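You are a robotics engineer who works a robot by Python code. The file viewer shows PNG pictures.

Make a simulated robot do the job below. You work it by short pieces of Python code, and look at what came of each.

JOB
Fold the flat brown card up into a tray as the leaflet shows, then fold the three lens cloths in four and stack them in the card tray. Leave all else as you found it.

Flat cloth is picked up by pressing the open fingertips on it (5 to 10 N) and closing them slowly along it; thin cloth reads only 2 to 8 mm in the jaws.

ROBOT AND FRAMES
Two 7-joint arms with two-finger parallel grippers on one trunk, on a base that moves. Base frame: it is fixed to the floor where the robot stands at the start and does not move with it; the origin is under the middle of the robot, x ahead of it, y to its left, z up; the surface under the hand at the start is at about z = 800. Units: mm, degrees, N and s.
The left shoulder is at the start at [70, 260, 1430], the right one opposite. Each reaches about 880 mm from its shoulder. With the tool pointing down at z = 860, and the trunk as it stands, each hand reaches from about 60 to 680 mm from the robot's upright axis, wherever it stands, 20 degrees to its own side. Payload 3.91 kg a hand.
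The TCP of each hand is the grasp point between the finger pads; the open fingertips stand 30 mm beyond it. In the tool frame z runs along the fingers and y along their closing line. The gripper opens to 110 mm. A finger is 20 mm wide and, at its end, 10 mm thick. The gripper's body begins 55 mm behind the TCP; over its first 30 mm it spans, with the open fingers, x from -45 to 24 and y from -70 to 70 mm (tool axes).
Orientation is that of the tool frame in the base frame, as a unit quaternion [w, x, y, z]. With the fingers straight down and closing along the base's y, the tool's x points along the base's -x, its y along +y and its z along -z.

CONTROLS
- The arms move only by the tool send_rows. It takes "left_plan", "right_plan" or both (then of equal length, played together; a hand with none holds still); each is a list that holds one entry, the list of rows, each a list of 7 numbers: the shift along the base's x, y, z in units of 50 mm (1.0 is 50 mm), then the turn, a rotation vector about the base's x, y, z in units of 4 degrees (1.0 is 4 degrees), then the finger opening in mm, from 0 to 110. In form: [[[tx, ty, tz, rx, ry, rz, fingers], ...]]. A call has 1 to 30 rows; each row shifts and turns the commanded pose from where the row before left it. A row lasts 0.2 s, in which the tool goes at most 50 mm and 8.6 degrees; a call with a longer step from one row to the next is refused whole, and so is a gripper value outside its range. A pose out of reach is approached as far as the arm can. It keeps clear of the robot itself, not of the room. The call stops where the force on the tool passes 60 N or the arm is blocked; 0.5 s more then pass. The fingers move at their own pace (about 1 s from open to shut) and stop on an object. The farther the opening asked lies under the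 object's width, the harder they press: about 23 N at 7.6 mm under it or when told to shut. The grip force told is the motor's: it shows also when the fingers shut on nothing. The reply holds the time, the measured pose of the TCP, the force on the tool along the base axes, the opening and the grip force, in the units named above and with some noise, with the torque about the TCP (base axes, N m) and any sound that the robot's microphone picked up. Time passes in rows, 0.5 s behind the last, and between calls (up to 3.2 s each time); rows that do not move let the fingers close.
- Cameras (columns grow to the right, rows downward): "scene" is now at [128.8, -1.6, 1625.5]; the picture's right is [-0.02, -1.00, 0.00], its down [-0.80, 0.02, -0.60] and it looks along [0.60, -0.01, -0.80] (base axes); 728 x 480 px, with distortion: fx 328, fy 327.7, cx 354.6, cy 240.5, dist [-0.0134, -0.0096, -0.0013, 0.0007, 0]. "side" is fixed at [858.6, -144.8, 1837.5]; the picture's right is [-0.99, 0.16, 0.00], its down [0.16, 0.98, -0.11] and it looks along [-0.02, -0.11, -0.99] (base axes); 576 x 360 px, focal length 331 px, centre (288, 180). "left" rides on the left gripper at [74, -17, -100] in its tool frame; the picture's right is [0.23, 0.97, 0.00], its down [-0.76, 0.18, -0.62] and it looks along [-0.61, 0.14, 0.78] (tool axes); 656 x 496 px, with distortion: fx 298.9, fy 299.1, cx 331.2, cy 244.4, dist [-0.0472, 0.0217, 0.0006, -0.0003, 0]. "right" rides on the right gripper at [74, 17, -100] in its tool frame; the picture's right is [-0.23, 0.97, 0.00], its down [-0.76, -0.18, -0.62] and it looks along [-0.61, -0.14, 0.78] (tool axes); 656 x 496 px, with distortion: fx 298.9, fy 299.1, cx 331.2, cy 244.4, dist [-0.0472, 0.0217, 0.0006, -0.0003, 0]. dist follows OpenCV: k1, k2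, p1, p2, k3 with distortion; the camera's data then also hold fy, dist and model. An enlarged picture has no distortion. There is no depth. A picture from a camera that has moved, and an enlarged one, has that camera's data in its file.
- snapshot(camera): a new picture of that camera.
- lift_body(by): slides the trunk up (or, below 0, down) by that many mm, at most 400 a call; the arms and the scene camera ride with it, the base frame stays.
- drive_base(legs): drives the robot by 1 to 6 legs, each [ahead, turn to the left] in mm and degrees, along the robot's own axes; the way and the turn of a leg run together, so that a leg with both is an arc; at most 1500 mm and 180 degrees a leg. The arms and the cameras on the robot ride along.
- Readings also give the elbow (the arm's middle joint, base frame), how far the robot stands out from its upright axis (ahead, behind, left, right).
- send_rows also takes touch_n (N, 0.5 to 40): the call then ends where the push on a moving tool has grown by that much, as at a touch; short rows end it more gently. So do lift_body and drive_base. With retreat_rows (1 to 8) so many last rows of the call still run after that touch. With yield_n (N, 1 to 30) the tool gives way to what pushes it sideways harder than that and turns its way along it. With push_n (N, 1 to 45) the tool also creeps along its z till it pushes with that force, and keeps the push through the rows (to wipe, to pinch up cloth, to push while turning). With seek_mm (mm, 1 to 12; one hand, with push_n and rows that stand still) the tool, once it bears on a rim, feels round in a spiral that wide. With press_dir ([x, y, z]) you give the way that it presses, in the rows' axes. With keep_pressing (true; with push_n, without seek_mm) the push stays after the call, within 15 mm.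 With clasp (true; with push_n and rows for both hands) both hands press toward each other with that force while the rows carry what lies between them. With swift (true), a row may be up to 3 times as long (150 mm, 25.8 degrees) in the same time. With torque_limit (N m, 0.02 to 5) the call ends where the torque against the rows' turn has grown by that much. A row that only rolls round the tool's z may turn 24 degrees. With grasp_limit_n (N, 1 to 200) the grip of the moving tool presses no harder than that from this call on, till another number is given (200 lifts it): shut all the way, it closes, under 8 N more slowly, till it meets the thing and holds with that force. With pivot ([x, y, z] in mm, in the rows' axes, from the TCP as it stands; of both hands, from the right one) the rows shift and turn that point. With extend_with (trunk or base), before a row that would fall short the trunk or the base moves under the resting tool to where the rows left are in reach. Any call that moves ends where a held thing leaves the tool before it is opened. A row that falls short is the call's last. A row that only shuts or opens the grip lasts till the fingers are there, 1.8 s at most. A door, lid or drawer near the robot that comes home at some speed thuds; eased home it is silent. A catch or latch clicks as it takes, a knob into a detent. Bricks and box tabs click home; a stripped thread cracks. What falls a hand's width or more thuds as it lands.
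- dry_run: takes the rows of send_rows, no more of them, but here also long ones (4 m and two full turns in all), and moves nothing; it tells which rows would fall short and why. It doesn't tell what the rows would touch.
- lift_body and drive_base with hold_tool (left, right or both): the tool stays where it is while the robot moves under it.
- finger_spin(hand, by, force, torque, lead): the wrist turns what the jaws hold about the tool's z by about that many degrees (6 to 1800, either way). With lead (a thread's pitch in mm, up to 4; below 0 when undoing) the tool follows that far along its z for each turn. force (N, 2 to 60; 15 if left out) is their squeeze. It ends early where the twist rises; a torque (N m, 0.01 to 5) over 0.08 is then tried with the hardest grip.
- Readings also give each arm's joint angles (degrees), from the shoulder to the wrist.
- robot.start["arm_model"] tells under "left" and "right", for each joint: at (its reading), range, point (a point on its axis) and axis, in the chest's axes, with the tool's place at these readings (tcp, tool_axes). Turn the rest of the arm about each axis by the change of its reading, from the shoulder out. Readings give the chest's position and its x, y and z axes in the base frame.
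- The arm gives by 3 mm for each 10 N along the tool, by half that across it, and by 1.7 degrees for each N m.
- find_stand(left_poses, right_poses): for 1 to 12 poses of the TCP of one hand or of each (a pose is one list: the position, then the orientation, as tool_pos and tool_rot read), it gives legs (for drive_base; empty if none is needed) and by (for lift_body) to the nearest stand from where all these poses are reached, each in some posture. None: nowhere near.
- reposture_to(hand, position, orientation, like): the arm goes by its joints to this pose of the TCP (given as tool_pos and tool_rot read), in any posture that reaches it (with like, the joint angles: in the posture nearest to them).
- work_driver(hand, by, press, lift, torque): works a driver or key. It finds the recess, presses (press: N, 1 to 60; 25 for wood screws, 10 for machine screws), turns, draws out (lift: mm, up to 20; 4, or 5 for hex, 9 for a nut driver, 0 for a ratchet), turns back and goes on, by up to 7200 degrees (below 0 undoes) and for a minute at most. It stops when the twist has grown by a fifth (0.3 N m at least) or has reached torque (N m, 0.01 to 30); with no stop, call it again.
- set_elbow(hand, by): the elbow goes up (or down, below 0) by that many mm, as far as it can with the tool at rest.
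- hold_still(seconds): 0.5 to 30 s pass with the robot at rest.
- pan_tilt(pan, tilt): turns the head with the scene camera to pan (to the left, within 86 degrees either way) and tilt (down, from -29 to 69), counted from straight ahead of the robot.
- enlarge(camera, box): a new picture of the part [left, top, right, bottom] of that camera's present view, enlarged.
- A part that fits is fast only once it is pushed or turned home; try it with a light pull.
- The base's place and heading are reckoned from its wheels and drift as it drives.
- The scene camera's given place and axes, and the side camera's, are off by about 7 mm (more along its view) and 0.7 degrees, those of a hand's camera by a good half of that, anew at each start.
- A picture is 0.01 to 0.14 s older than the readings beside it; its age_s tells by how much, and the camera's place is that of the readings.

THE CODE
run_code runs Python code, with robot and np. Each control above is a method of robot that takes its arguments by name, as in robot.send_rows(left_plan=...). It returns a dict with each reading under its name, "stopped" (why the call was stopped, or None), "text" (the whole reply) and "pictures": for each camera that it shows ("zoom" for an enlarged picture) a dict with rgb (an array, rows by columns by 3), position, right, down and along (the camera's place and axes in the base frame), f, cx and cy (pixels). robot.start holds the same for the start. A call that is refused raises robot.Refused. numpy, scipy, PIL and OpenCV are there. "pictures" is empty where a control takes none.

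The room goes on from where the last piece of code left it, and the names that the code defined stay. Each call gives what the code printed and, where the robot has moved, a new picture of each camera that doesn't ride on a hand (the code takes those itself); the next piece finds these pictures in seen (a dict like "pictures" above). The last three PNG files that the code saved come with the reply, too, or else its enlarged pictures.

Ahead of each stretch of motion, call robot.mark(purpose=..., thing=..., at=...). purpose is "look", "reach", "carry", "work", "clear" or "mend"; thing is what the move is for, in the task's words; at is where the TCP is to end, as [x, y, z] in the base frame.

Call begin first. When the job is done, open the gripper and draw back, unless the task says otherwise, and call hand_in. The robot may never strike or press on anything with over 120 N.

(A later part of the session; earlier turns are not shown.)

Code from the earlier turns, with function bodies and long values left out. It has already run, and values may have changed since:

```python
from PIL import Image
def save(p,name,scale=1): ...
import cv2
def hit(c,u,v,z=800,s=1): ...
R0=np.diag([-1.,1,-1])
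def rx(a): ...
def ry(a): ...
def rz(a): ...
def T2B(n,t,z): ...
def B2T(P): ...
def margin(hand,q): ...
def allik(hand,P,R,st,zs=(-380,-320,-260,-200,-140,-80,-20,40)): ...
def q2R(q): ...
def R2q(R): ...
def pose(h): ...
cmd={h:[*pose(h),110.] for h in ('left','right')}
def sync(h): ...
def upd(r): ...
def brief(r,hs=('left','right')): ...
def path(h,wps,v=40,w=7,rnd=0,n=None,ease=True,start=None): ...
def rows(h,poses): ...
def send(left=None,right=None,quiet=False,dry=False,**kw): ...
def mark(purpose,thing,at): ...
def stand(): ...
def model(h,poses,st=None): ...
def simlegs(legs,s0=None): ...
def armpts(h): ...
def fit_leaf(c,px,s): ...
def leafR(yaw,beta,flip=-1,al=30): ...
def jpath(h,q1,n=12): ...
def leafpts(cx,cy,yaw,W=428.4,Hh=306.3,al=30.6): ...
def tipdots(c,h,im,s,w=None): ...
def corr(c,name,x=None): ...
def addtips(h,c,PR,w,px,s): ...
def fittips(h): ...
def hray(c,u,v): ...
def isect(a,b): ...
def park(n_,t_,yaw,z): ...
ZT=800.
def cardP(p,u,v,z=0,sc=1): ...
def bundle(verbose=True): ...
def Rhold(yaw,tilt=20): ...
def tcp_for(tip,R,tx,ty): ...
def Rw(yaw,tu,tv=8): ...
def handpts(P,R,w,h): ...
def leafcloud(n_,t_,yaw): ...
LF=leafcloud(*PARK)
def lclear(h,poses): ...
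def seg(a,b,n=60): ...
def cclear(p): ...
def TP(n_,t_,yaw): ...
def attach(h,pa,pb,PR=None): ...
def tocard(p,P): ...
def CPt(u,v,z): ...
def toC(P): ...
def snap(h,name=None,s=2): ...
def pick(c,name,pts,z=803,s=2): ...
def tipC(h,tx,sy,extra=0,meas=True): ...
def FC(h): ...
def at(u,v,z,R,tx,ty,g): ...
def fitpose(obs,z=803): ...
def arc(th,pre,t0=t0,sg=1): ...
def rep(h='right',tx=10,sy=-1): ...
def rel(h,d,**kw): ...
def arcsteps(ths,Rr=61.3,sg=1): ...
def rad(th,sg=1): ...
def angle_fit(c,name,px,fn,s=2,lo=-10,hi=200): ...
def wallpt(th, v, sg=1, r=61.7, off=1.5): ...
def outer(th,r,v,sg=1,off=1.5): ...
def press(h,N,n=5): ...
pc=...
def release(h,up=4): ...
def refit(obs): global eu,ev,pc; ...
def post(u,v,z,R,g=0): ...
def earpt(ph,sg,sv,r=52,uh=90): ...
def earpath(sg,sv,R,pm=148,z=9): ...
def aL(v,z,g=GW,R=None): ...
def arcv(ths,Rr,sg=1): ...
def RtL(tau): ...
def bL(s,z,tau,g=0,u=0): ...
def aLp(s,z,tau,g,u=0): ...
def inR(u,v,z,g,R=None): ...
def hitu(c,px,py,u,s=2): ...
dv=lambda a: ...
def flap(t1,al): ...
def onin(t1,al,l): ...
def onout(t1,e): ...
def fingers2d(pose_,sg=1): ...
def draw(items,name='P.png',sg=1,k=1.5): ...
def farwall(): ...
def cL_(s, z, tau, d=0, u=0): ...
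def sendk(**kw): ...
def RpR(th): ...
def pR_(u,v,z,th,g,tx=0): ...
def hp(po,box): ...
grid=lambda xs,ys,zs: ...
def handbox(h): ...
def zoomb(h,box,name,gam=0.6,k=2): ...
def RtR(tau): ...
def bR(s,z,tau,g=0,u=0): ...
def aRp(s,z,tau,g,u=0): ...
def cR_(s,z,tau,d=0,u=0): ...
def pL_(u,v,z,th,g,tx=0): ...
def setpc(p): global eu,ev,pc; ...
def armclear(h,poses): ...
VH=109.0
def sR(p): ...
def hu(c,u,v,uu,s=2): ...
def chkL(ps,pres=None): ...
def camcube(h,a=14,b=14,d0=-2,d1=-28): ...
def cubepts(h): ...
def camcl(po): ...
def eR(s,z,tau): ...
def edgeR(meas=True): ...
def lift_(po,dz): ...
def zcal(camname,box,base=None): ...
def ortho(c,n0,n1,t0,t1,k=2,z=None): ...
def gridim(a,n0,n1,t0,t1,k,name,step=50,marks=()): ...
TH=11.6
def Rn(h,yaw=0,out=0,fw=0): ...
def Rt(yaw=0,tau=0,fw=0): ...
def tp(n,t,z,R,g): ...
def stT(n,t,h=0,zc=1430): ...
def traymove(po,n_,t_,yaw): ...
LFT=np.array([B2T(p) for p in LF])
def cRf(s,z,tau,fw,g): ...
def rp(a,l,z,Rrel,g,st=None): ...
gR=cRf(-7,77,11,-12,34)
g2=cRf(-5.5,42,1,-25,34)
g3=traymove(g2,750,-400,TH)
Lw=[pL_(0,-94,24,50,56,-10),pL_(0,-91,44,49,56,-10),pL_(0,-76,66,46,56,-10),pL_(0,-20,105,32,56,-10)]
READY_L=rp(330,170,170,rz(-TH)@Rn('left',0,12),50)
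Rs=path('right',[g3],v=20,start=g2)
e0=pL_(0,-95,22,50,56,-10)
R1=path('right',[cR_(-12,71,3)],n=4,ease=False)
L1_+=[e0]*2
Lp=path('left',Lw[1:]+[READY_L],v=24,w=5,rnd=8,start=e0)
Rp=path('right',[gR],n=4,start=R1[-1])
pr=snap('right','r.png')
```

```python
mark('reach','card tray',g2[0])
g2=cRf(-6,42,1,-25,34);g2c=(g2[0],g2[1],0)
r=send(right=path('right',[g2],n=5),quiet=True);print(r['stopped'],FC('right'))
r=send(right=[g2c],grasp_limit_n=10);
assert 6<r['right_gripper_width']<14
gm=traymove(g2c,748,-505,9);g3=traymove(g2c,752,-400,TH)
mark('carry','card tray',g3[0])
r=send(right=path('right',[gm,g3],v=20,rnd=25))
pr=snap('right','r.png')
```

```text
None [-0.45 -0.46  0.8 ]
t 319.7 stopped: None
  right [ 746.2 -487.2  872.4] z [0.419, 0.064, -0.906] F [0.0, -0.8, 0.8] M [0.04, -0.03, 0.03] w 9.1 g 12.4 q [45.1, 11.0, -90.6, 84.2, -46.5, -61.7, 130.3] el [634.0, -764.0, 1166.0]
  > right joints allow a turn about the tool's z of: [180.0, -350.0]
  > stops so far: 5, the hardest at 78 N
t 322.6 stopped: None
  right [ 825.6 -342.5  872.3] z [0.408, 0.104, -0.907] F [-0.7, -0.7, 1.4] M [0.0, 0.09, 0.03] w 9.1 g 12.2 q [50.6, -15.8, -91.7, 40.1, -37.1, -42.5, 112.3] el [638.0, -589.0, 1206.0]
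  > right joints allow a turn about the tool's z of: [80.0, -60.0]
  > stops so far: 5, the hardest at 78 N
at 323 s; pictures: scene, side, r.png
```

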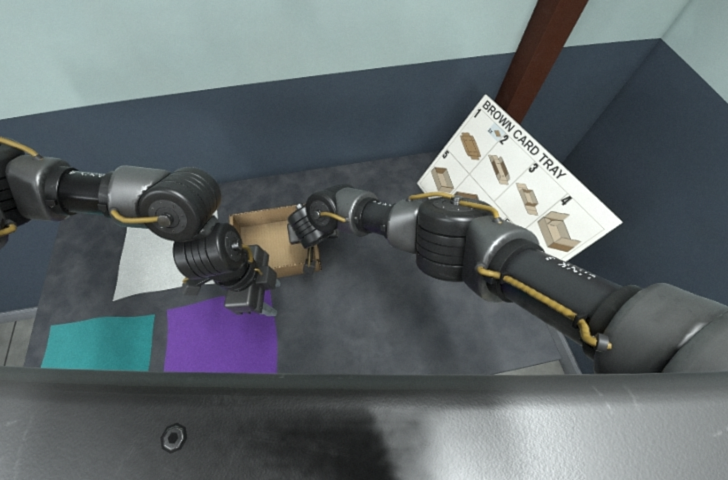

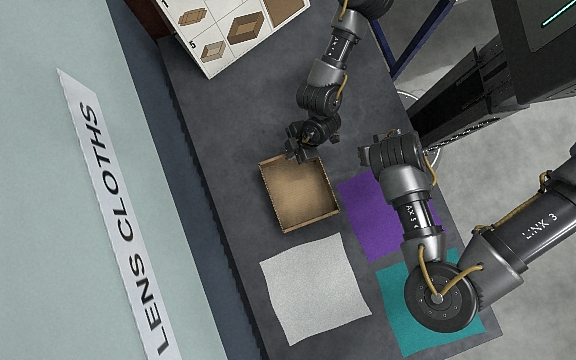

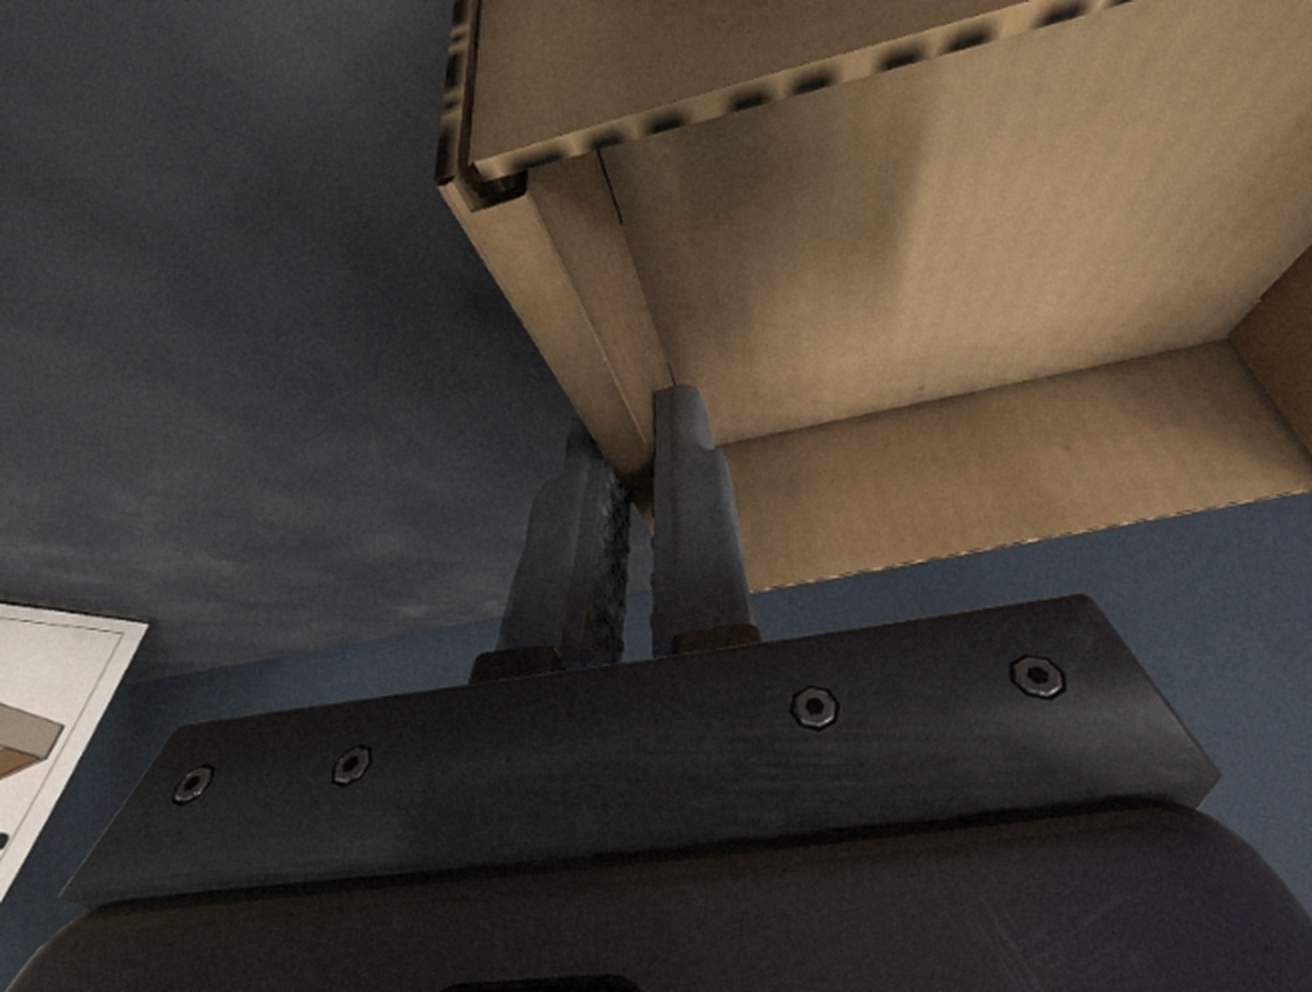

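```python
REF=dict(scene=corr(seen['scene'],'scene'),leaf=zcal('scene',[400,80,640,260]),stand=stand(),side=corr(seen['side'],'side'))
Image.fromarray(REF['leaf']['rgb']).resize((1456,960),Image.LANCZOS).save('z.png')
save(robot.start['pictures']['scene'],'s0.png',2);save(robot.start['pictures']['side'],'s1.png',2)
```

```text
at 323 s; pictures: z.png, s0.png, s1.png
```

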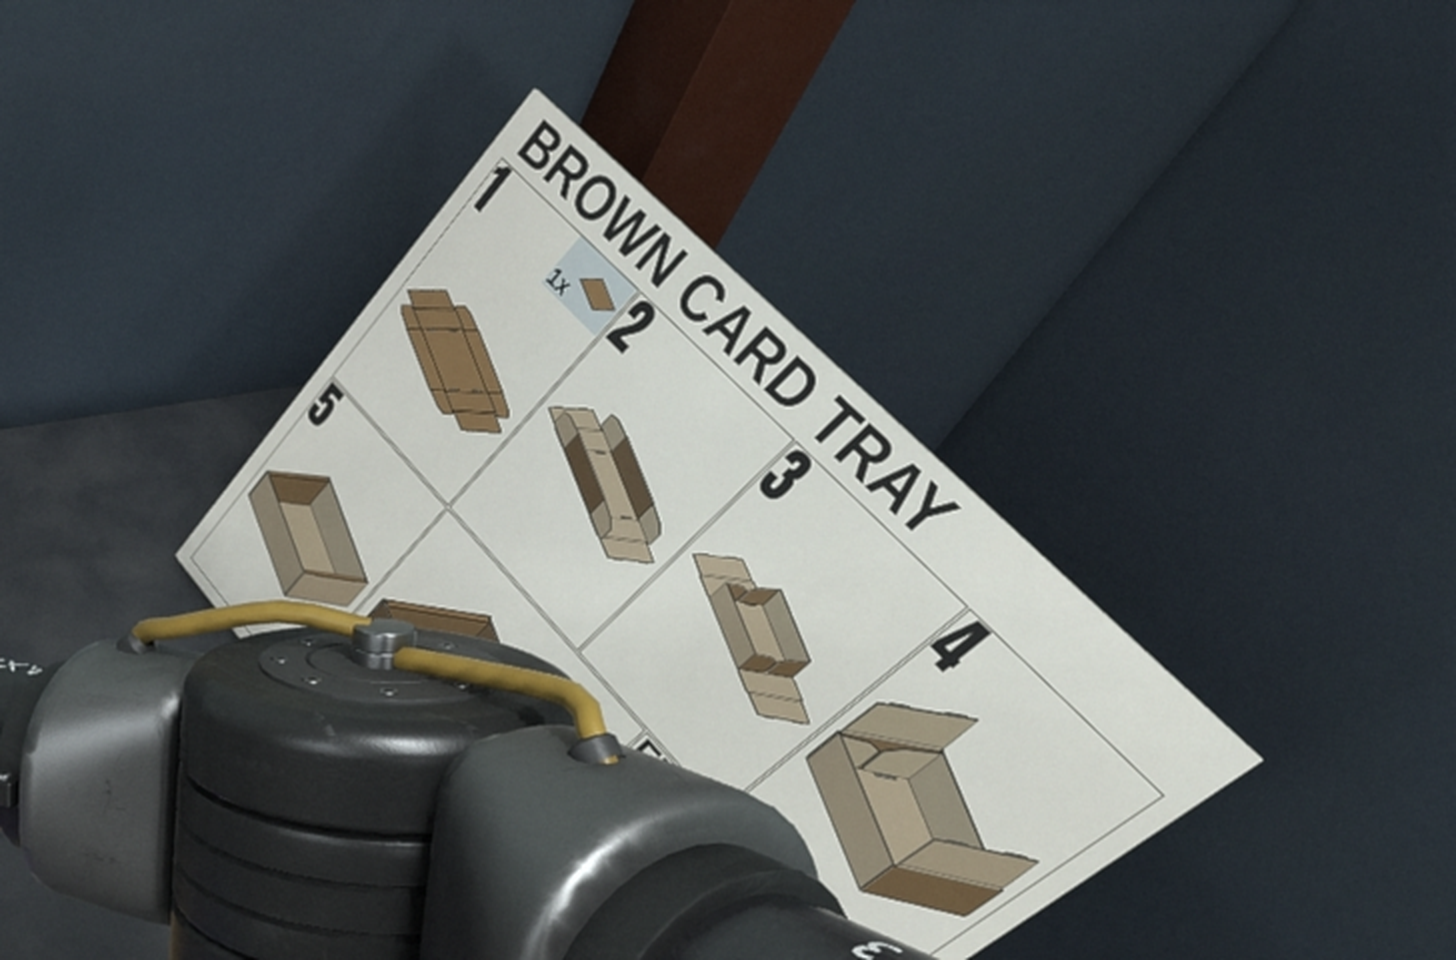

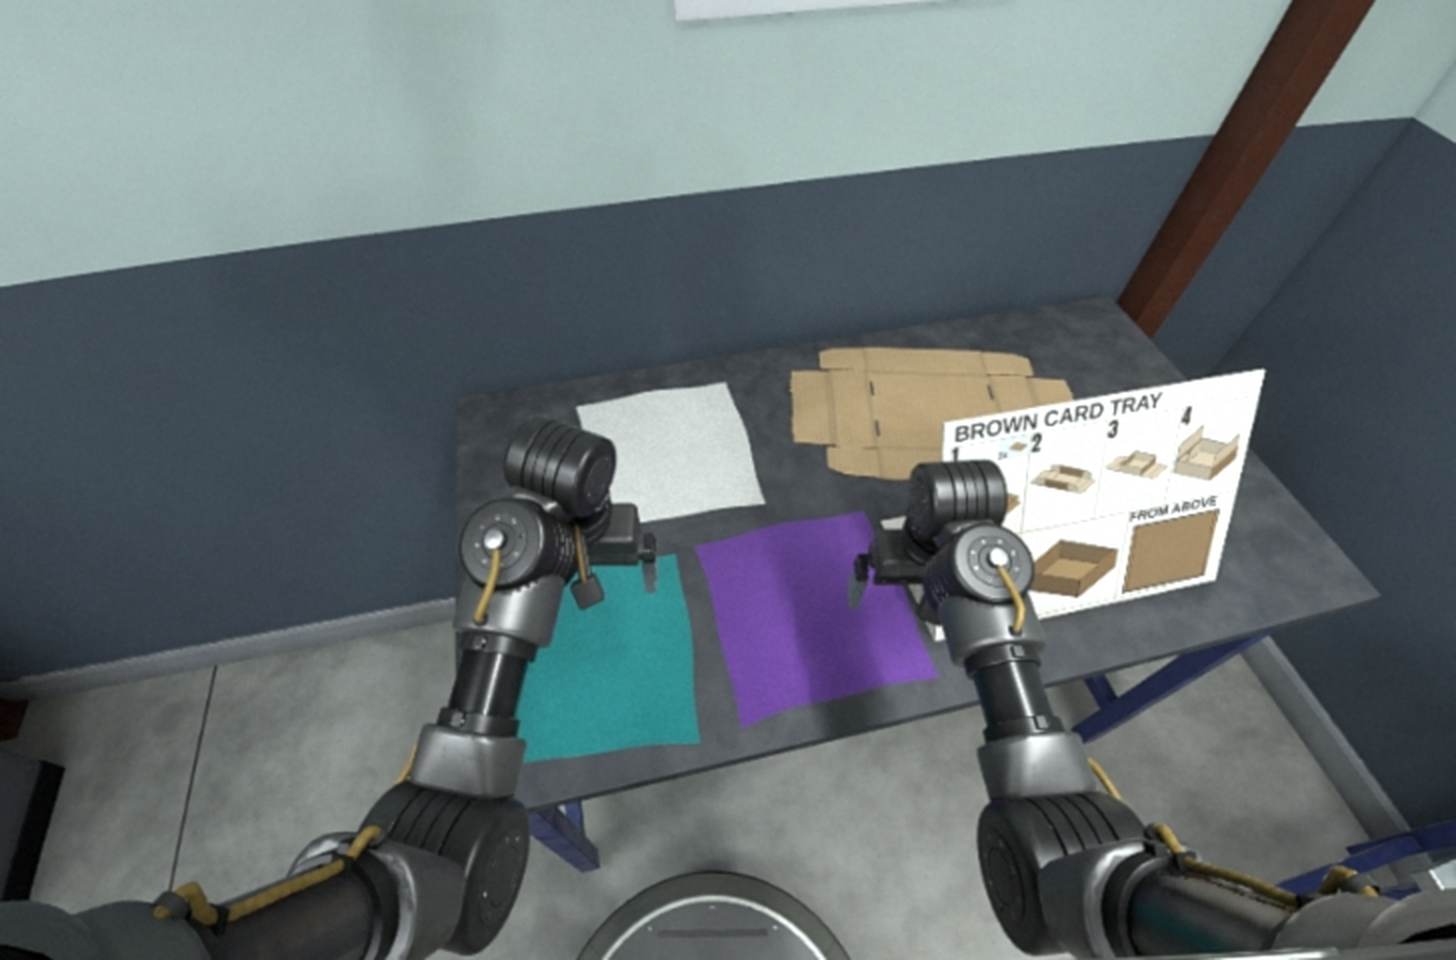

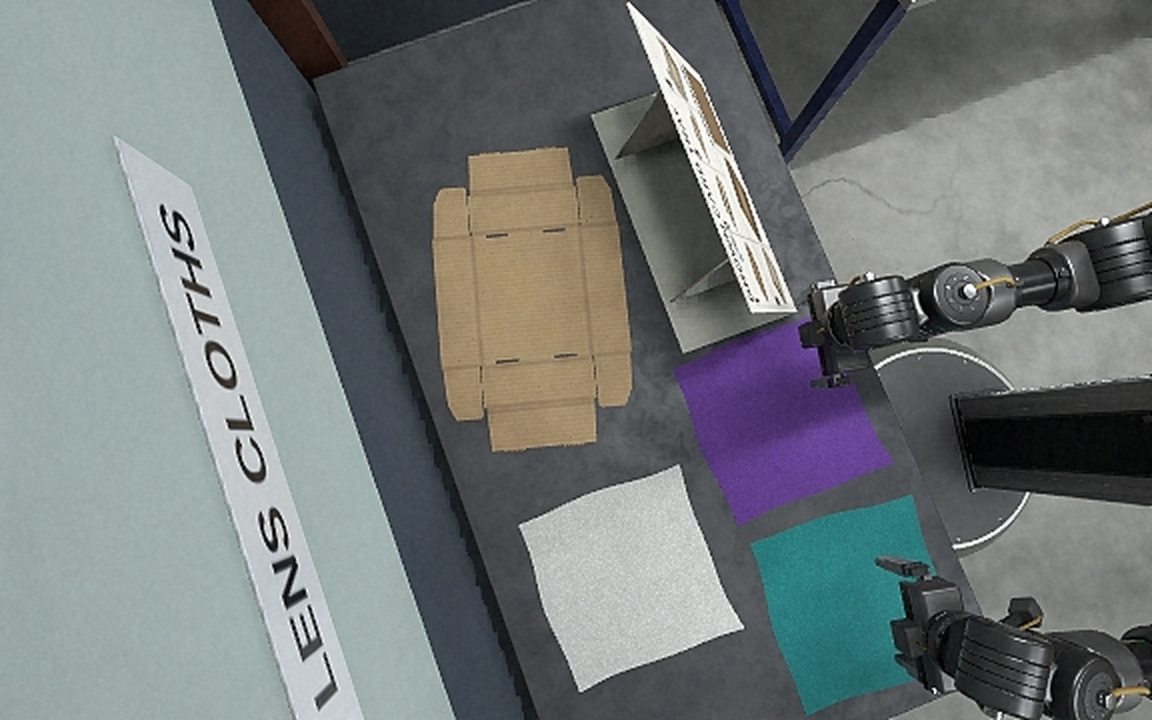

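```python
c0=corr(robot.start['pictures']['scene'],'scene')
print('leg foot',[B2T(hit(c0,u,v,0,2)).round() for u,v in [(599,867),(584,871),(597,850)]])
s0=corr(robot.start['pictures']['side'],'side')
print('column base',[hit(s0,u,v,300,2).round() for u,v in [(952,397),(972,490)]])
legs=[[0,95],[320,0],[95,-81]]
S=simlegs(legs);E=S[-1];print('end',B2T(np.array([E[0],E[1],0])).round(),E[2]-TH)
Tn=np.array([B2T(np.array([x,y,0]))[:2] for x,y,h in S]);hh=np.radians([h-TH for x,y,h in S])
print('leg',np.hypot(*(Tn-[345,165]).T).min(),'bench',min(np.hypot(x-179,y+786) for x,y,h in S),'column n max',(Tn[:,0]-45*np.cos(hh)+110*np.abs(np.sin(hh))).max())
READY_R=rp(340,-190,170,rz(-TH)@Rn('right',0,12),50)
g4=(cmd['right'][0],cmd['right'][1],34);up=(g4[0]-g4[1][:,2]*25+[0,0,35],g4[1],34)
Rp=path('right',[up,READY_R],v=35,w=8,rnd=25,start=g4)
print(len(Rp),armclear('right',Rp[::2]+[Rp[-1]]))
r=send(right=[g4]+Rp,dry=True)
```

```text
leg foot [array([357., 172.,   0.]), array([356., 204.,   0.]), array([390., 172.,   0.])]
column base [array([ -21., -115.,  300.]), array([-21., 100., 300.])]
end [ 284. -137.    0.] 3.7000000000000206
leg 307.83961835266746 bench 338.3954048151363 column n max 327.24001931375767
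14 [(319, 338, np.float64(0.0), 45, -39, 114), (333, 301, np.float64(0.0), 63, -53, 122), (305, 243, np.float64(0.0), 82, -61, 120), (279, 201, np.float64(0.0), 96, -66, 114), (256, 176, np.float64(0.0), 108, -68, 104), (238, 171, np.float64(0.0), 117, -69, 92), (209, 185, np.float64(0.0), 124, -71, 80), (203, 190, np.float64(0.0), 126, -71, 77)]
every row is in reach
at 323 s; pictures: scene, side
```

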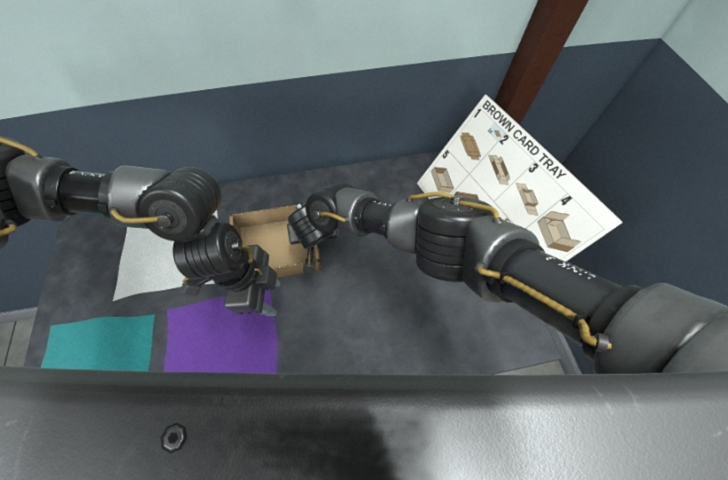

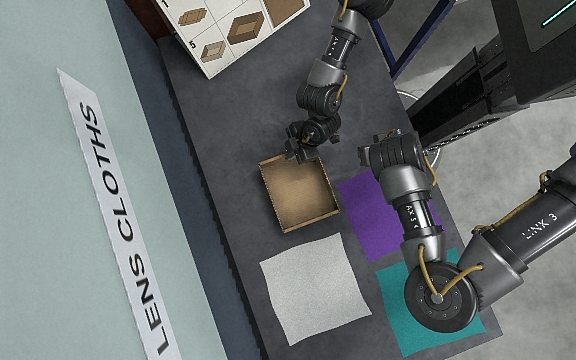

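```python
legs=[[0,102.3],[322,0],[100,-88]]
S=simlegs(legs);E=S[-1];print('end',B2T(np.array([E[0],E[1],0])).round(),E[2]-TH)
Tn=np.array([B2T(np.array([x,y,0]))[:2] for x,y,h in S]);hh=np.radians([h-TH for x,y,h in S])
cm=(Tn[:,0]-45*np.cos(hh)+110*np.abs(np.sin(hh))).max();print('leg',np.hypot(*(Tn-[357,172]).T).min(),'column n max',cm);assert cm<305
mark('clear','card tray',READY_R[0])
r=send(right=[g4]+Rp,grasp_limit_n=200)
x,y,h=E;mark('reach','purple lens cloth',np.array([x,y,0])+rz(h)@[340,-190,1000])
r=upd(robot.drive_base(legs=legs));sync('left');sync('right');brief(r);print(stand(),B2T(np.array([*stand()[:2],0])))
```

```text
end [ 242. -127.    0.] 3.999999999999851
leg 320.7570721692625 column n max 303.8118592893613
t 326.2 stopped: None
  right [ 636.7 -655.2 1002.5] z [-0.012, 0.207, -0.978] F [-0.2, -0.5, 0.8] M [0.04, -0.02, -0.01] w 49.2 g 0.1 q [63.7, 40.4, -95.3, 126.3, -70.2, -27.3, 78.6] el [645.0, -944.0, 1292.0]
  > right joints allow a turn about the tool's z of: [90.0, -250.0]
  > stops so far: 5, the hardest at 78 N
t 336.7 stopped: None
  left [557.1 179.7 998.5] z [0.047, -0.201, -0.978] F [0.2, -0.1, 0.0] M [0.01, 0.0, 0.0] w 50.2 g 0.0 q [67.0, 37.1, -102.4, 127.6, -66.3, -29.9, 83.6] el [523.0, 465.0, 1300.0]
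  right [ 652.5 -178.9 1002.2] z [-0.056, 0.199, -0.978] F [-0.3, -0.7, 0.7] M [0.07, -0.05, -0.02] w 49.2 g 0.0 q [63.6, 40.3, -95.2, 126.2, -70.3, -27.3, 78.8] el [721.0, -459.0, 1291.0]
  > stops so far: 5, the hardest at 78 N
(276.8, -68.1, 13.1, 1431.2) [ 257.45 -122.37    0.  ]
at 337 s; pictures: scene, side
```

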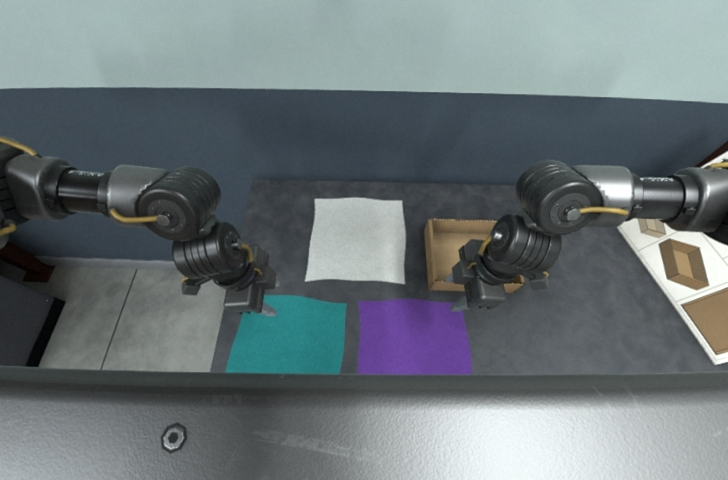

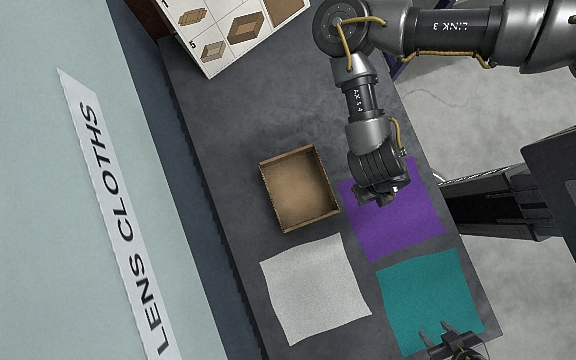

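```python
pl=snap('left');pr=snap('right')
cs=zcal('scene',[200,170,560,380]);cl_=corr(pl,'left');cr_=corr(pr,'right')
B=(300,1000,-560,240);k=0.9
ims=[ortho(c,*B,k) for c in (cs,zcal('side',[220,120,520,360]),cl_,cr_)]
for i,a in enumerate(ims): gridim(a,*B,k,'t%d.png'%i)
W_,H_=ims[0].shape[1],ims[0].shape[0];im=Image.new('RGB',(2*W_,2*H_))
for i in range(4): im.paste(Image.open('t%d.png'%i),((i%2)*W_,(i//2)*H_))
import os
for i in range(4): os.remove('t%d.png'%i)
im.save('P.png')
```

```text
at 337 s; pictures: P.png
```

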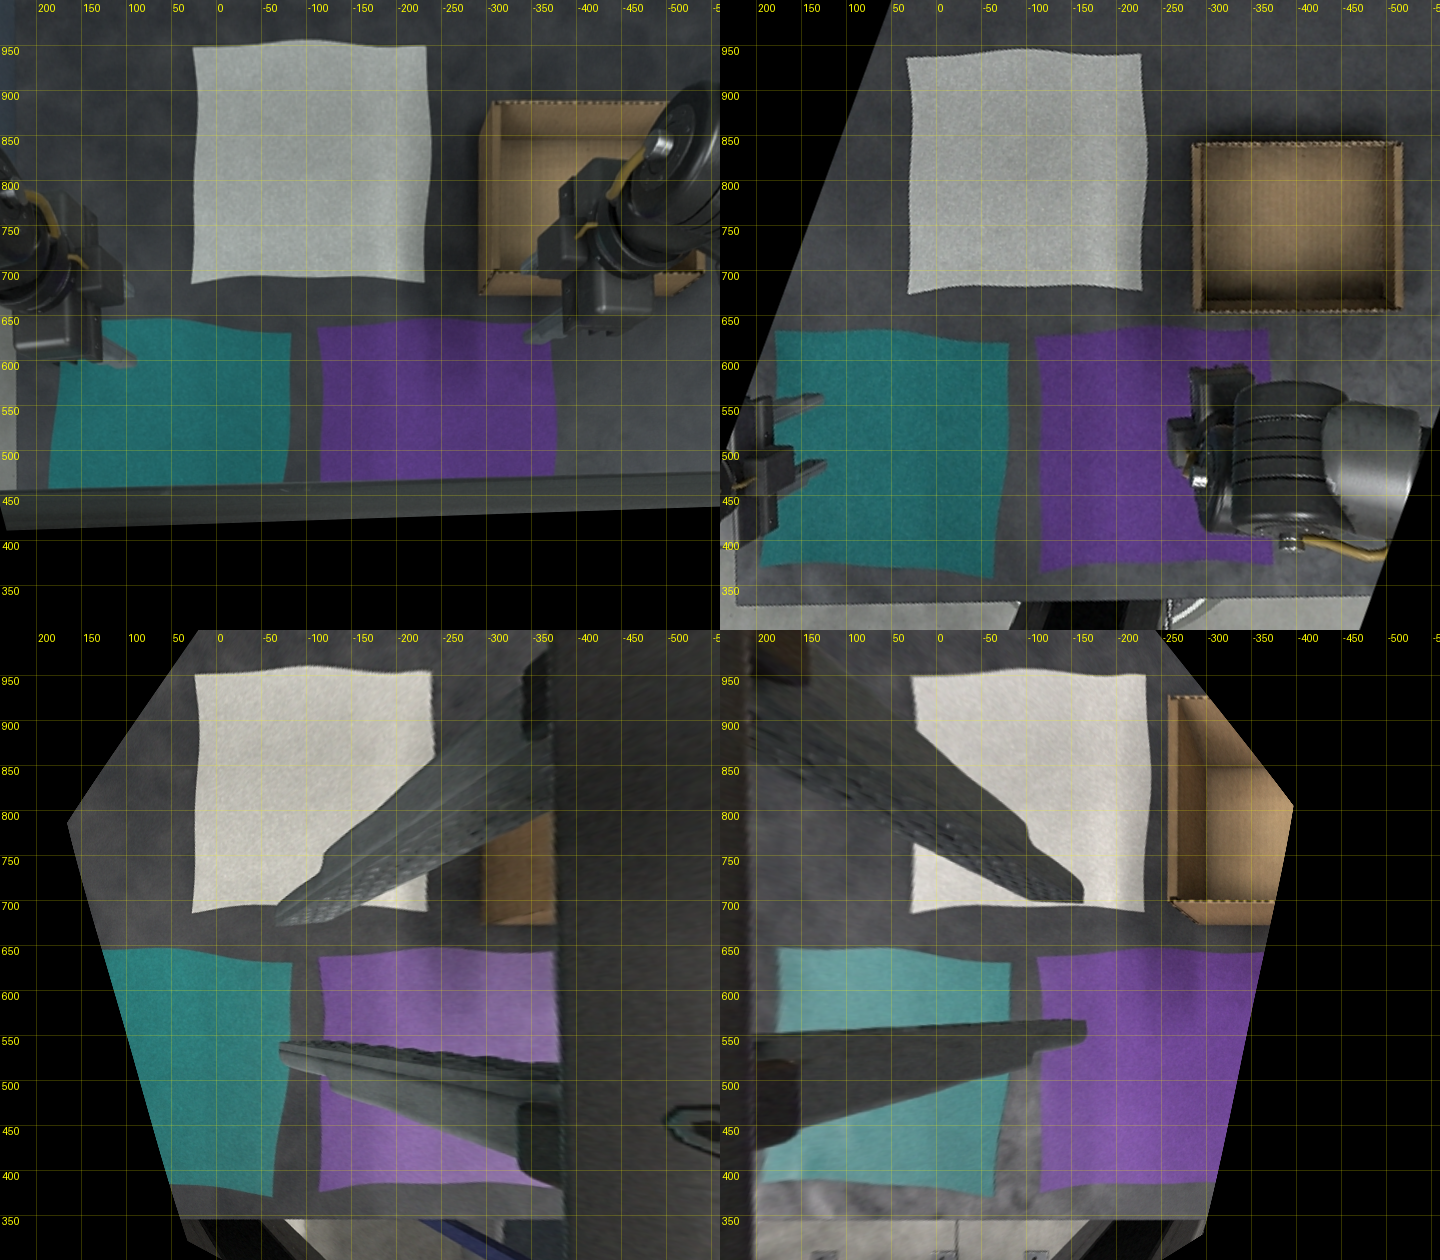

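```python
def rigid(A,B):
    A=np.array(A,float);B=np.array(B,float);a=A-A.mean(0);b=B-B.mean(0)
    th=np.arctan2((a[:,0]*b[:,1]-a[:,1]*b[:,0]).sum(),(a*b).sum());Rr=np.array([[np.cos(th),-np.sin(th)],[np.sin(th),np.cos(th)]])
    return np.degrees(th),B.mean(0)-Rr@A.mean(0),Rr
def maskof(a,col):
    h=cv2.cvtColor(cv2.GaussianBlur(a,(0,0),1),cv2.COLOR_RGB2HSV).astype(int)
    if col=='purple': m=(h[...,0]>122)&(h[...,0]<155)&(h[...,1]>70)
    elif col=='teal': m=(h[...,0]>78)&(h[...,0]<98)&(h[...,1]>80)
    else: m=(h[...,2]>135)&(h[...,1]<45)
    n_,lab,st,_=cv2.connectedComponentsWithStats(m.astype('u1'))
    return lab==1+np.argmax(st[1:,4])
def outline(c,col,B,k=2,z=None):
    m=maskof(ortho(c,*B,k,z),col);ct=max(cv2.findContours(m.astype('u1'),cv2.RETR_EXTERNAL,cv2.CHAIN_APPROX_NONE)[0],key=len)[:,0]
    return np.c_[B[1]-ct[:,1]/k,B[3]-ct[:,0]/k]
def corners(o): return np.array([o[np.argmax(o@d)] for d in ([1,1],[1,-1],[-1,-1],[-1,1])])
ch=zcal('scene',[290,185,420,295]);cd=zcal('side',[245,225,385,355])
wh=corners(outline(ch,'white',(640,990,-270,70)));ws=corners(outline(cd,'white',(640,990,-270,70)));print(wh,ws)
cd2=zcal('side',[325,145,505,360])
pl_=corners(outline(cl_,'purple',(350,500,-330,-90)));ps_=corners(outline(cd2,'purple',(340,660,-400,-90)));print(pl_,ps_)
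th_,sh_,Rr=rigid(np.r_[ws,ps_[3:4]],np.r_[wh,pl_[3:4]]);print(th_,sh_,(np.r_[ws,ps_[3:4]]@Rr.T+sh_-np.r_[wh,pl_[3:4]]).round(1))
SIDE=[th_,sh_]
def sidec(box):
    c=zcal('side',box);Rz=rz(SIDE[0]);c['position']=Rz@c['position']+T2B(*SIDE[1],0)
    for k in ('right','down','along'): c[k]=Rz@c[k]
    return c
cd2=sidec([325,145,505,360]);cd=sidec([245,225,385,355]);cd3=sidec([365,235,505,360])
OUT=dict(white=outline(cd,'white',(640,990,-270,70)),teal=outline(cd3,'teal',(345,680,-100,215)),purple=outline(cd2,'purple',(345,680,-400,-95)))
for k_,o in OUT.items(): print(k_,corners(o).round(0).tolist())
ph=outline(zcal('scene',[345,285,485,378]),'purple',(480,670,-400,-95));pn=outline(cr_,'purple',(350,500,-400,-95));pn2=outline(cl_,'purple',(350,500,-400,-95))
def span(o,t): s=o[np.abs(o[:,1]-t)<2,0];return (round(s.min(),1),round(s.max(),1)) if len(s) else None
for t in (-125,-140,-160,-240,-290,-330,-347,-360): print(t,span(OUT['purple'],t),span(ph,t),span(pn,t),span(pn2,t))
s=ph[np.abs(ph[:,0]-512)<2,1];print('t span at mid',s.min(),s.max())
```

```text
[[ 947.5   25. ]
 [ 948.5 -232. ]
 [ 688.5 -224. ]
 [ 686.    27.5]] [[ 935.5   32.5]
 [ 940.  -226. ]
 [ 679.5 -222.5]
 [ 674.    31.5]]
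[[ 500.  -114.5]
 [ 412.  -328. ]
 [ 388.  -329.5]
 [ 377.5 -114. ]] [[ 627.  -111. ]
 [ 634.  -368.5]
 [ 374.  -373.5]
 [ 365.  -115. ]]
-0.7667617125202245 [12.2   6.01] [[ 0.6  1. ]
 [ 0.6 -0.5]
 [ 0.2 -1.6]
 [ 0.6  1. ]
 [-1.9  0.1]]
white [[948.0, 26.0], [948.0, -233.0], [688.0, -230.0], [686.0, 28.0]]
teal [[648.0, 176.0], [630.0, -82.0], [369.0, -61.0], [386.0, 197.0]]
purple [[637.0, -112.0], [642.0, -371.0], [381.0, -372.0], [374.0, -114.0]]
-125 (np.float64(375.5), np.float64(638.5)) (np.float64(480.5), np.float64(637.5)) (np.float64(377.0), np.float64(500.0)) (np.float64(377.5), np.float64(500.0))
-140 (np.float64(378.5), np.float64(639.0)) (np.float64(480.5), np.float64(638.5)) (np.float64(380.0), np.float64(500.0)) (np.float64(380.5), np.float64(483.0))
-160 (np.float64(382.5), np.float64(640.0)) (np.float64(480.5), np.float64(639.5)) (np.float64(383.5), np.float64(500.0)) (np.float64(385.0), np.float64(476.0))
-240 (np.float64(383.5), np.float64(648.5)) (np.float64(480.5), np.float64(648.0)) (np.float64(385.0), np.float64(500.0)) (np.float64(387.0), np.float64(446.5))
-290 (np.float64(386.0), np.float64(644.5)) (np.float64(480.5), np.float64(644.0)) (np.float64(387.0), np.float64(500.0)) (np.float64(389.5), np.float64(427.5))
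-330 (np.float64(384.0), np.float64(641.5)) (np.float64(480.5), np.float64(641.0)) (np.float64(466.5), np.float64(500.0)) (np.float64(388.0), np.float64(411.0))
-347 (np.float64(382.0), np.float64(641.5)) (np.float64(480.5), np.float64(642.0)) None (np.float64(386.5), np.float64(391.0))
-360 (np.float64(381.0), np.float64(642.5)) (np.float64(480.5), np.float64(618.0)) None None
t span at mid -378.0 -116.0
at 337 s; pictures: 523_zoom.png, 525_zoom.png, 527_zoom.png
```

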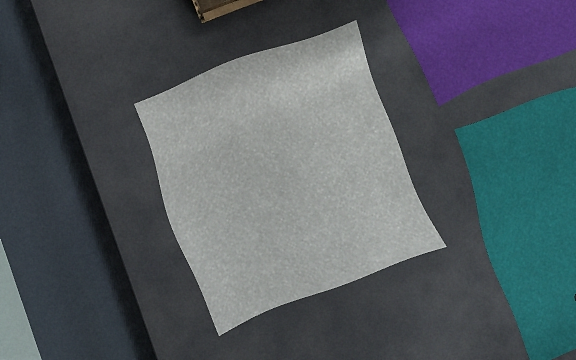

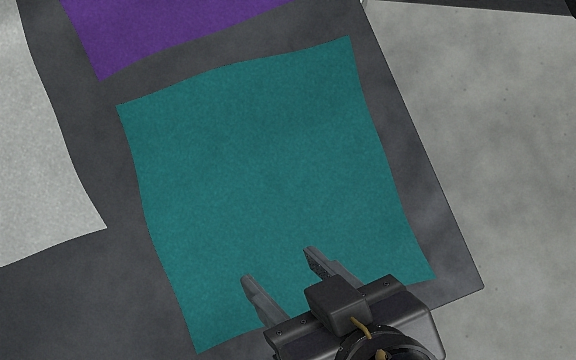

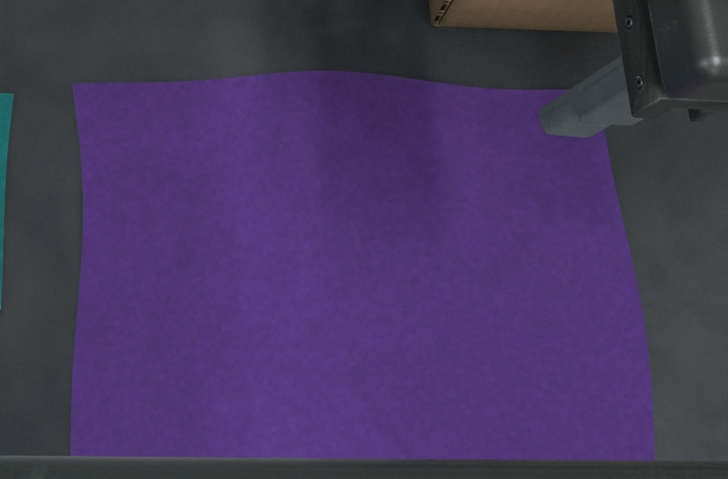

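```python
G0=50
PLc=(510,-146);PRc=(513,-348);yw=0.8
def two(L,Rr_,v=35,w=7,rnd=25):
    n=max(len(path('left',L,v=v,w=w)),len(path('right',Rr_,v=v,w=w)))
    return dict(left=path('left',L,v=v,w=w,rnd=rnd,n=n),right=path('right',Rr_,v=v,w=w,rnd=rnd,n=n))
pl2=two([tp(515,-135,55,Rn('left',yw,2),G0),tp(*PLc,7,Rn('left',yw),G0)],[tp(520,-345,55,Rn('right',yw,2),G0),tp(*PRc,7,Rn('right',yw),G0)],v=28)
r=send(**pl2,dry=True);assert 'every row' in r['text']
mark('reach','purple lens cloth',pl2['left'][-1][0])
r=send(**pl2)
pl=snap('left','l.png');pr=snap('right','r.png')
```

```text
every row is in reach
t 340.2 stopped: None
  left [528.9 -40.5 839.3] z [0.0, -0.003, -1.0] F [-0.1, -0.4, -0.2] M [0.06, -0.02, -0.01] w 50.2 g 0.1 q [50.4, -8.4, -116.5, 84.5, -66.3, -37.0, 93.6] el [573.0, 182.0, 1184.0]
  right [ 572.4 -238.4  839.3] z [-0.0, 0.003, -1.0] F [0.0, -0.5, 0.8] M [0.07, -0.01, -0.01] w 49.2 g 0.0 q [42.7, 37.4, -105.0, 109.7, -55.0, -48.8, 62.1] el [655.0, -459.0, 1191.0]
  > left joints allow a turn about the tool's z of: [120.0, -100.0]
  > right joints allow a turn about the tool's z of: [120.0, -250.0]
  > stops so far: 5, the hardest at 78 N
at 340 s; pictures: scene, side, l.png, r.png
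```

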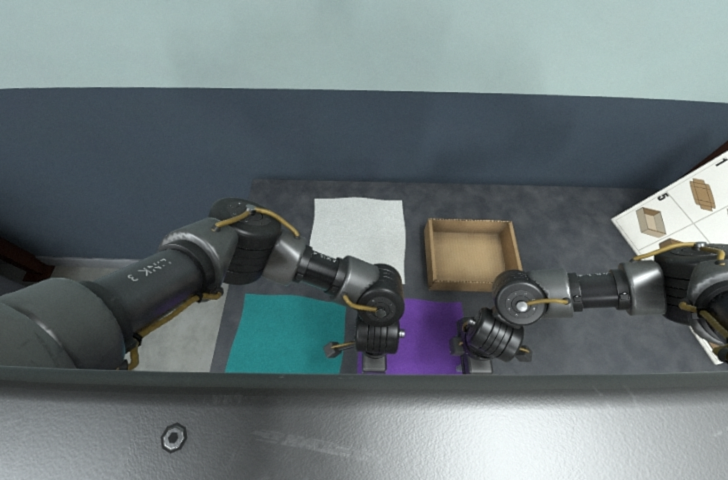

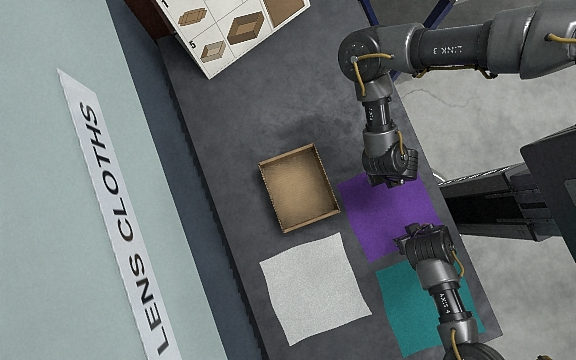

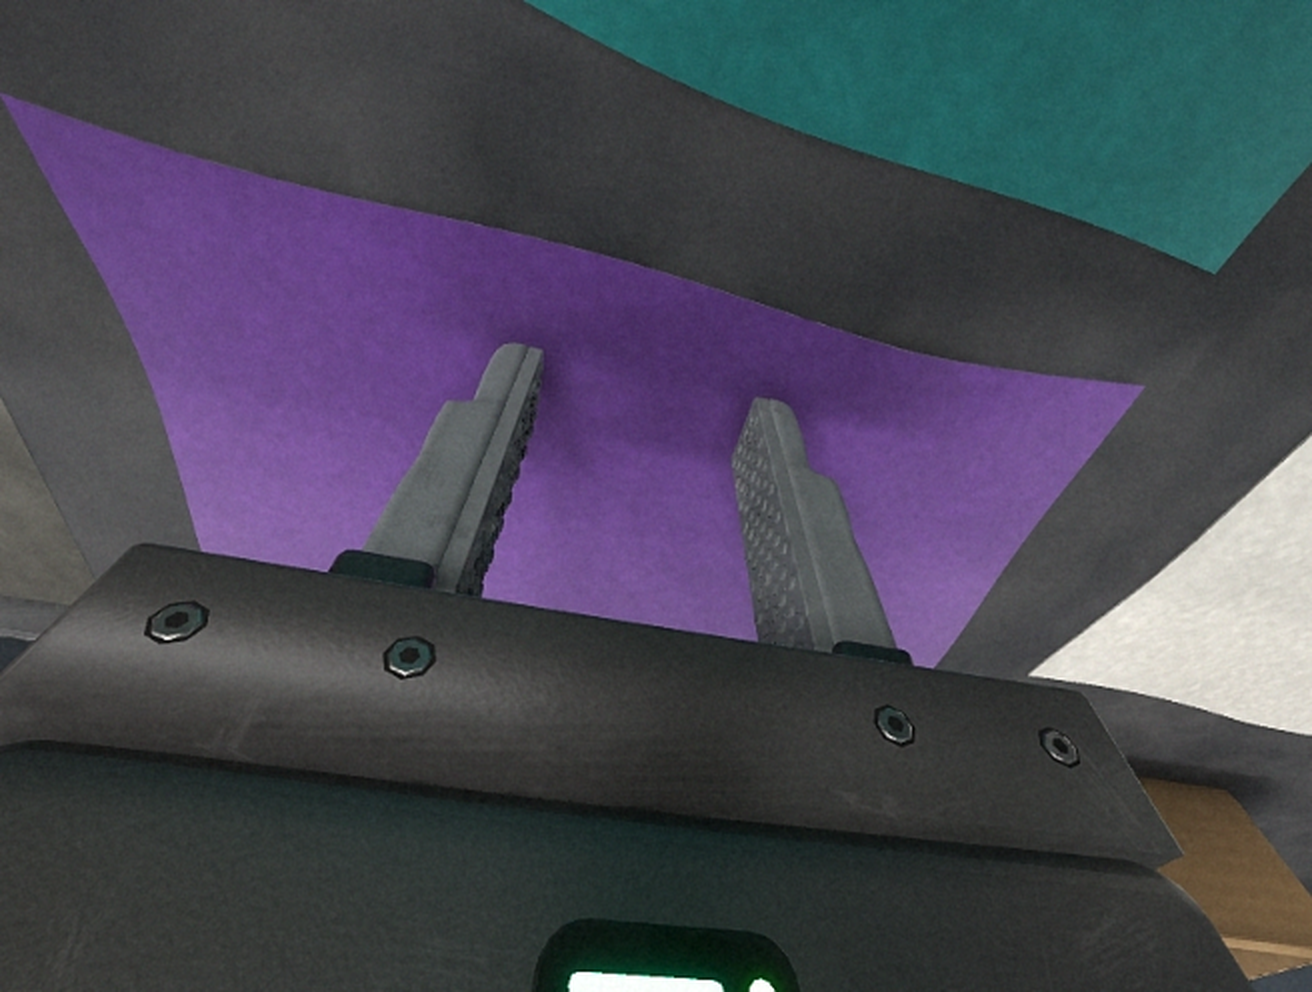

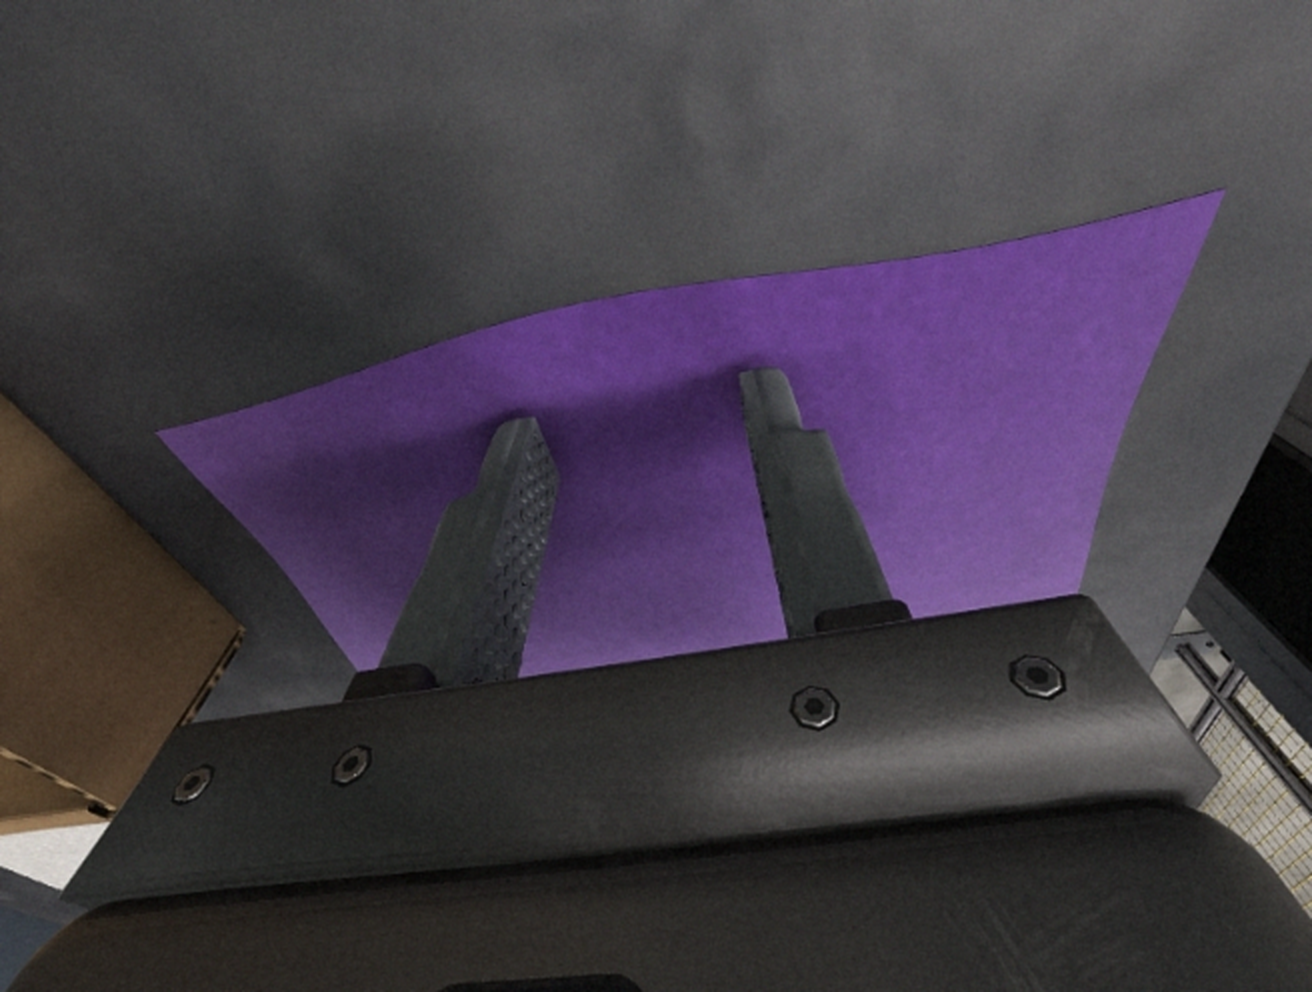

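```python
def pkT(pic,name,pts,z=1,s=2): cc=corr(pic,name);return [B2T(hit(cc,u,v,ZT+z,s))[:2].round(1).tolist() for u,v in pts]
def tipT(h): P,R=pose(h);return (B2T(P+R@[0,0,30])-[0,0,ZT]).round(1)
print(pkT(pl,'left',[(0,92),(1145,386)]),pkT(pr,'right',[(155,432),(1226,187)]),tipT('left'),tipT('right'))
def still(hs,gs): return {h:[(cmd[h][0].copy(),cmd[h][1],g) for g in gs] for h in hs}
mark('work','purple lens cloth',tp(*PLc,2,Rn('left',yw),0)[0])
r=send(**still(('left','right'),[G0]*6),push_n=7,keep_pressing=True)
print(tipT('left'),tipT('right'))
```

```text
[[376.4, -113.7], [634.9, -112.3]] [[642.0, -371.1], [381.7, -374.3]] [ 509.9 -146.1    9.3] [ 512.8 -348.5    9.3]
t 341.9 stopped: None
  left [529.3 -41.1 831.2] z [0.0, -0.003, -1.0] F [1.5, -0.6, 8.5] M [0.1, 0.08, 0.0] w 50.0 g 0.0 q [49.7, -8.5, -116.9, 82.6, -64.7, -36.9, 91.5] el [570.0, 181.0, 1181.0]
  right [ 572.7 -237.9  831.5] z [0.001, 0.002, -1.0] F [-0.3, -1.3, 9.6] M [0.0, -0.05, -0.01] w 49.2 g 0.1 q [42.0, 37.2, -105.1, 107.9, -53.0, -48.6, 59.9] el [652.0, -459.0, 1188.0]
  > left joints allow a turn about the tool's z of: [110.0, -260.0]
  > right joints allow a turn about the tool's z of: [130.0, -250.0]
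  > stops so far: 5, the hardest at 78 N
[ 510.2 -146.8    1.2] [ 513.2 -348.2    1.5]
at 342 s; pictures: scene, side
```

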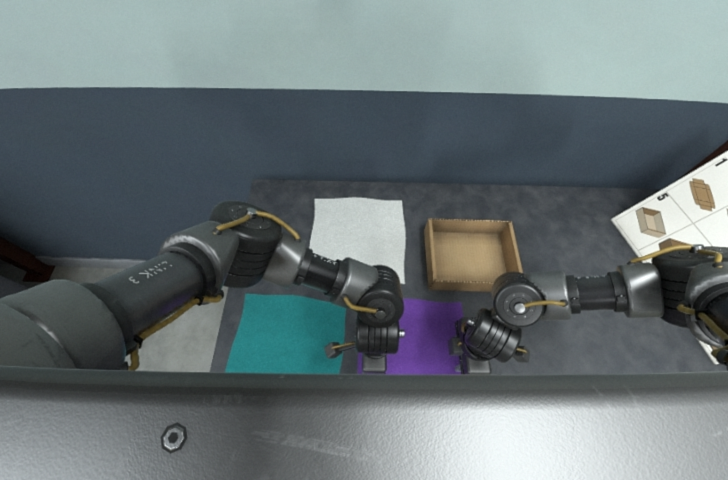

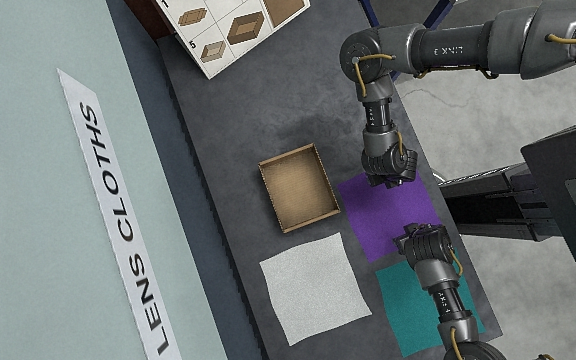

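```python
r=send(**still(('left','right'),[45,40,35,30,25,20,15,0,0,0]),push_n=7)
print(tipT('left'),tipT('right'))
pl=snap('left','l.png');pr=snap('right','r.png')
```

```text
t 346.3 stopped: None
  left [528.7 -41.2 831.3] z [0.003, 0.0, -1.0] F [1.0, -0.5, 5.4] M [0.03, 0.02, -0.01] w 2.1 g 23.3 q [49.6, -8.5, -116.8, 82.6, -65.0, -37.1, 91.6] el [569.0, 181.0, 1180.0]
  right [ 571.9 -237.6  831.5] z [0.003, -0.003, -1.0] F [-0.3, -1.0, 7.3] M [0.06, 0.03, -0.02] w 2.1 g 23.2 q [41.9, 36.8, -105.0, 108.0, -53.9, -49.1, 60.7] el [652.0, -457.0, 1186.0]
  > left joints allow a turn about the tool's z of: [110.0, -260.0]
  > right joints allow a turn about the tool's z of: [130.0, -250.0]
  > stops so far: 5, the hardest at 78 N
[ 509.7 -146.7    1.3] [ 512.5 -347.8    1.5]
at 346 s; pictures: scene, side, l.png, r.png
```

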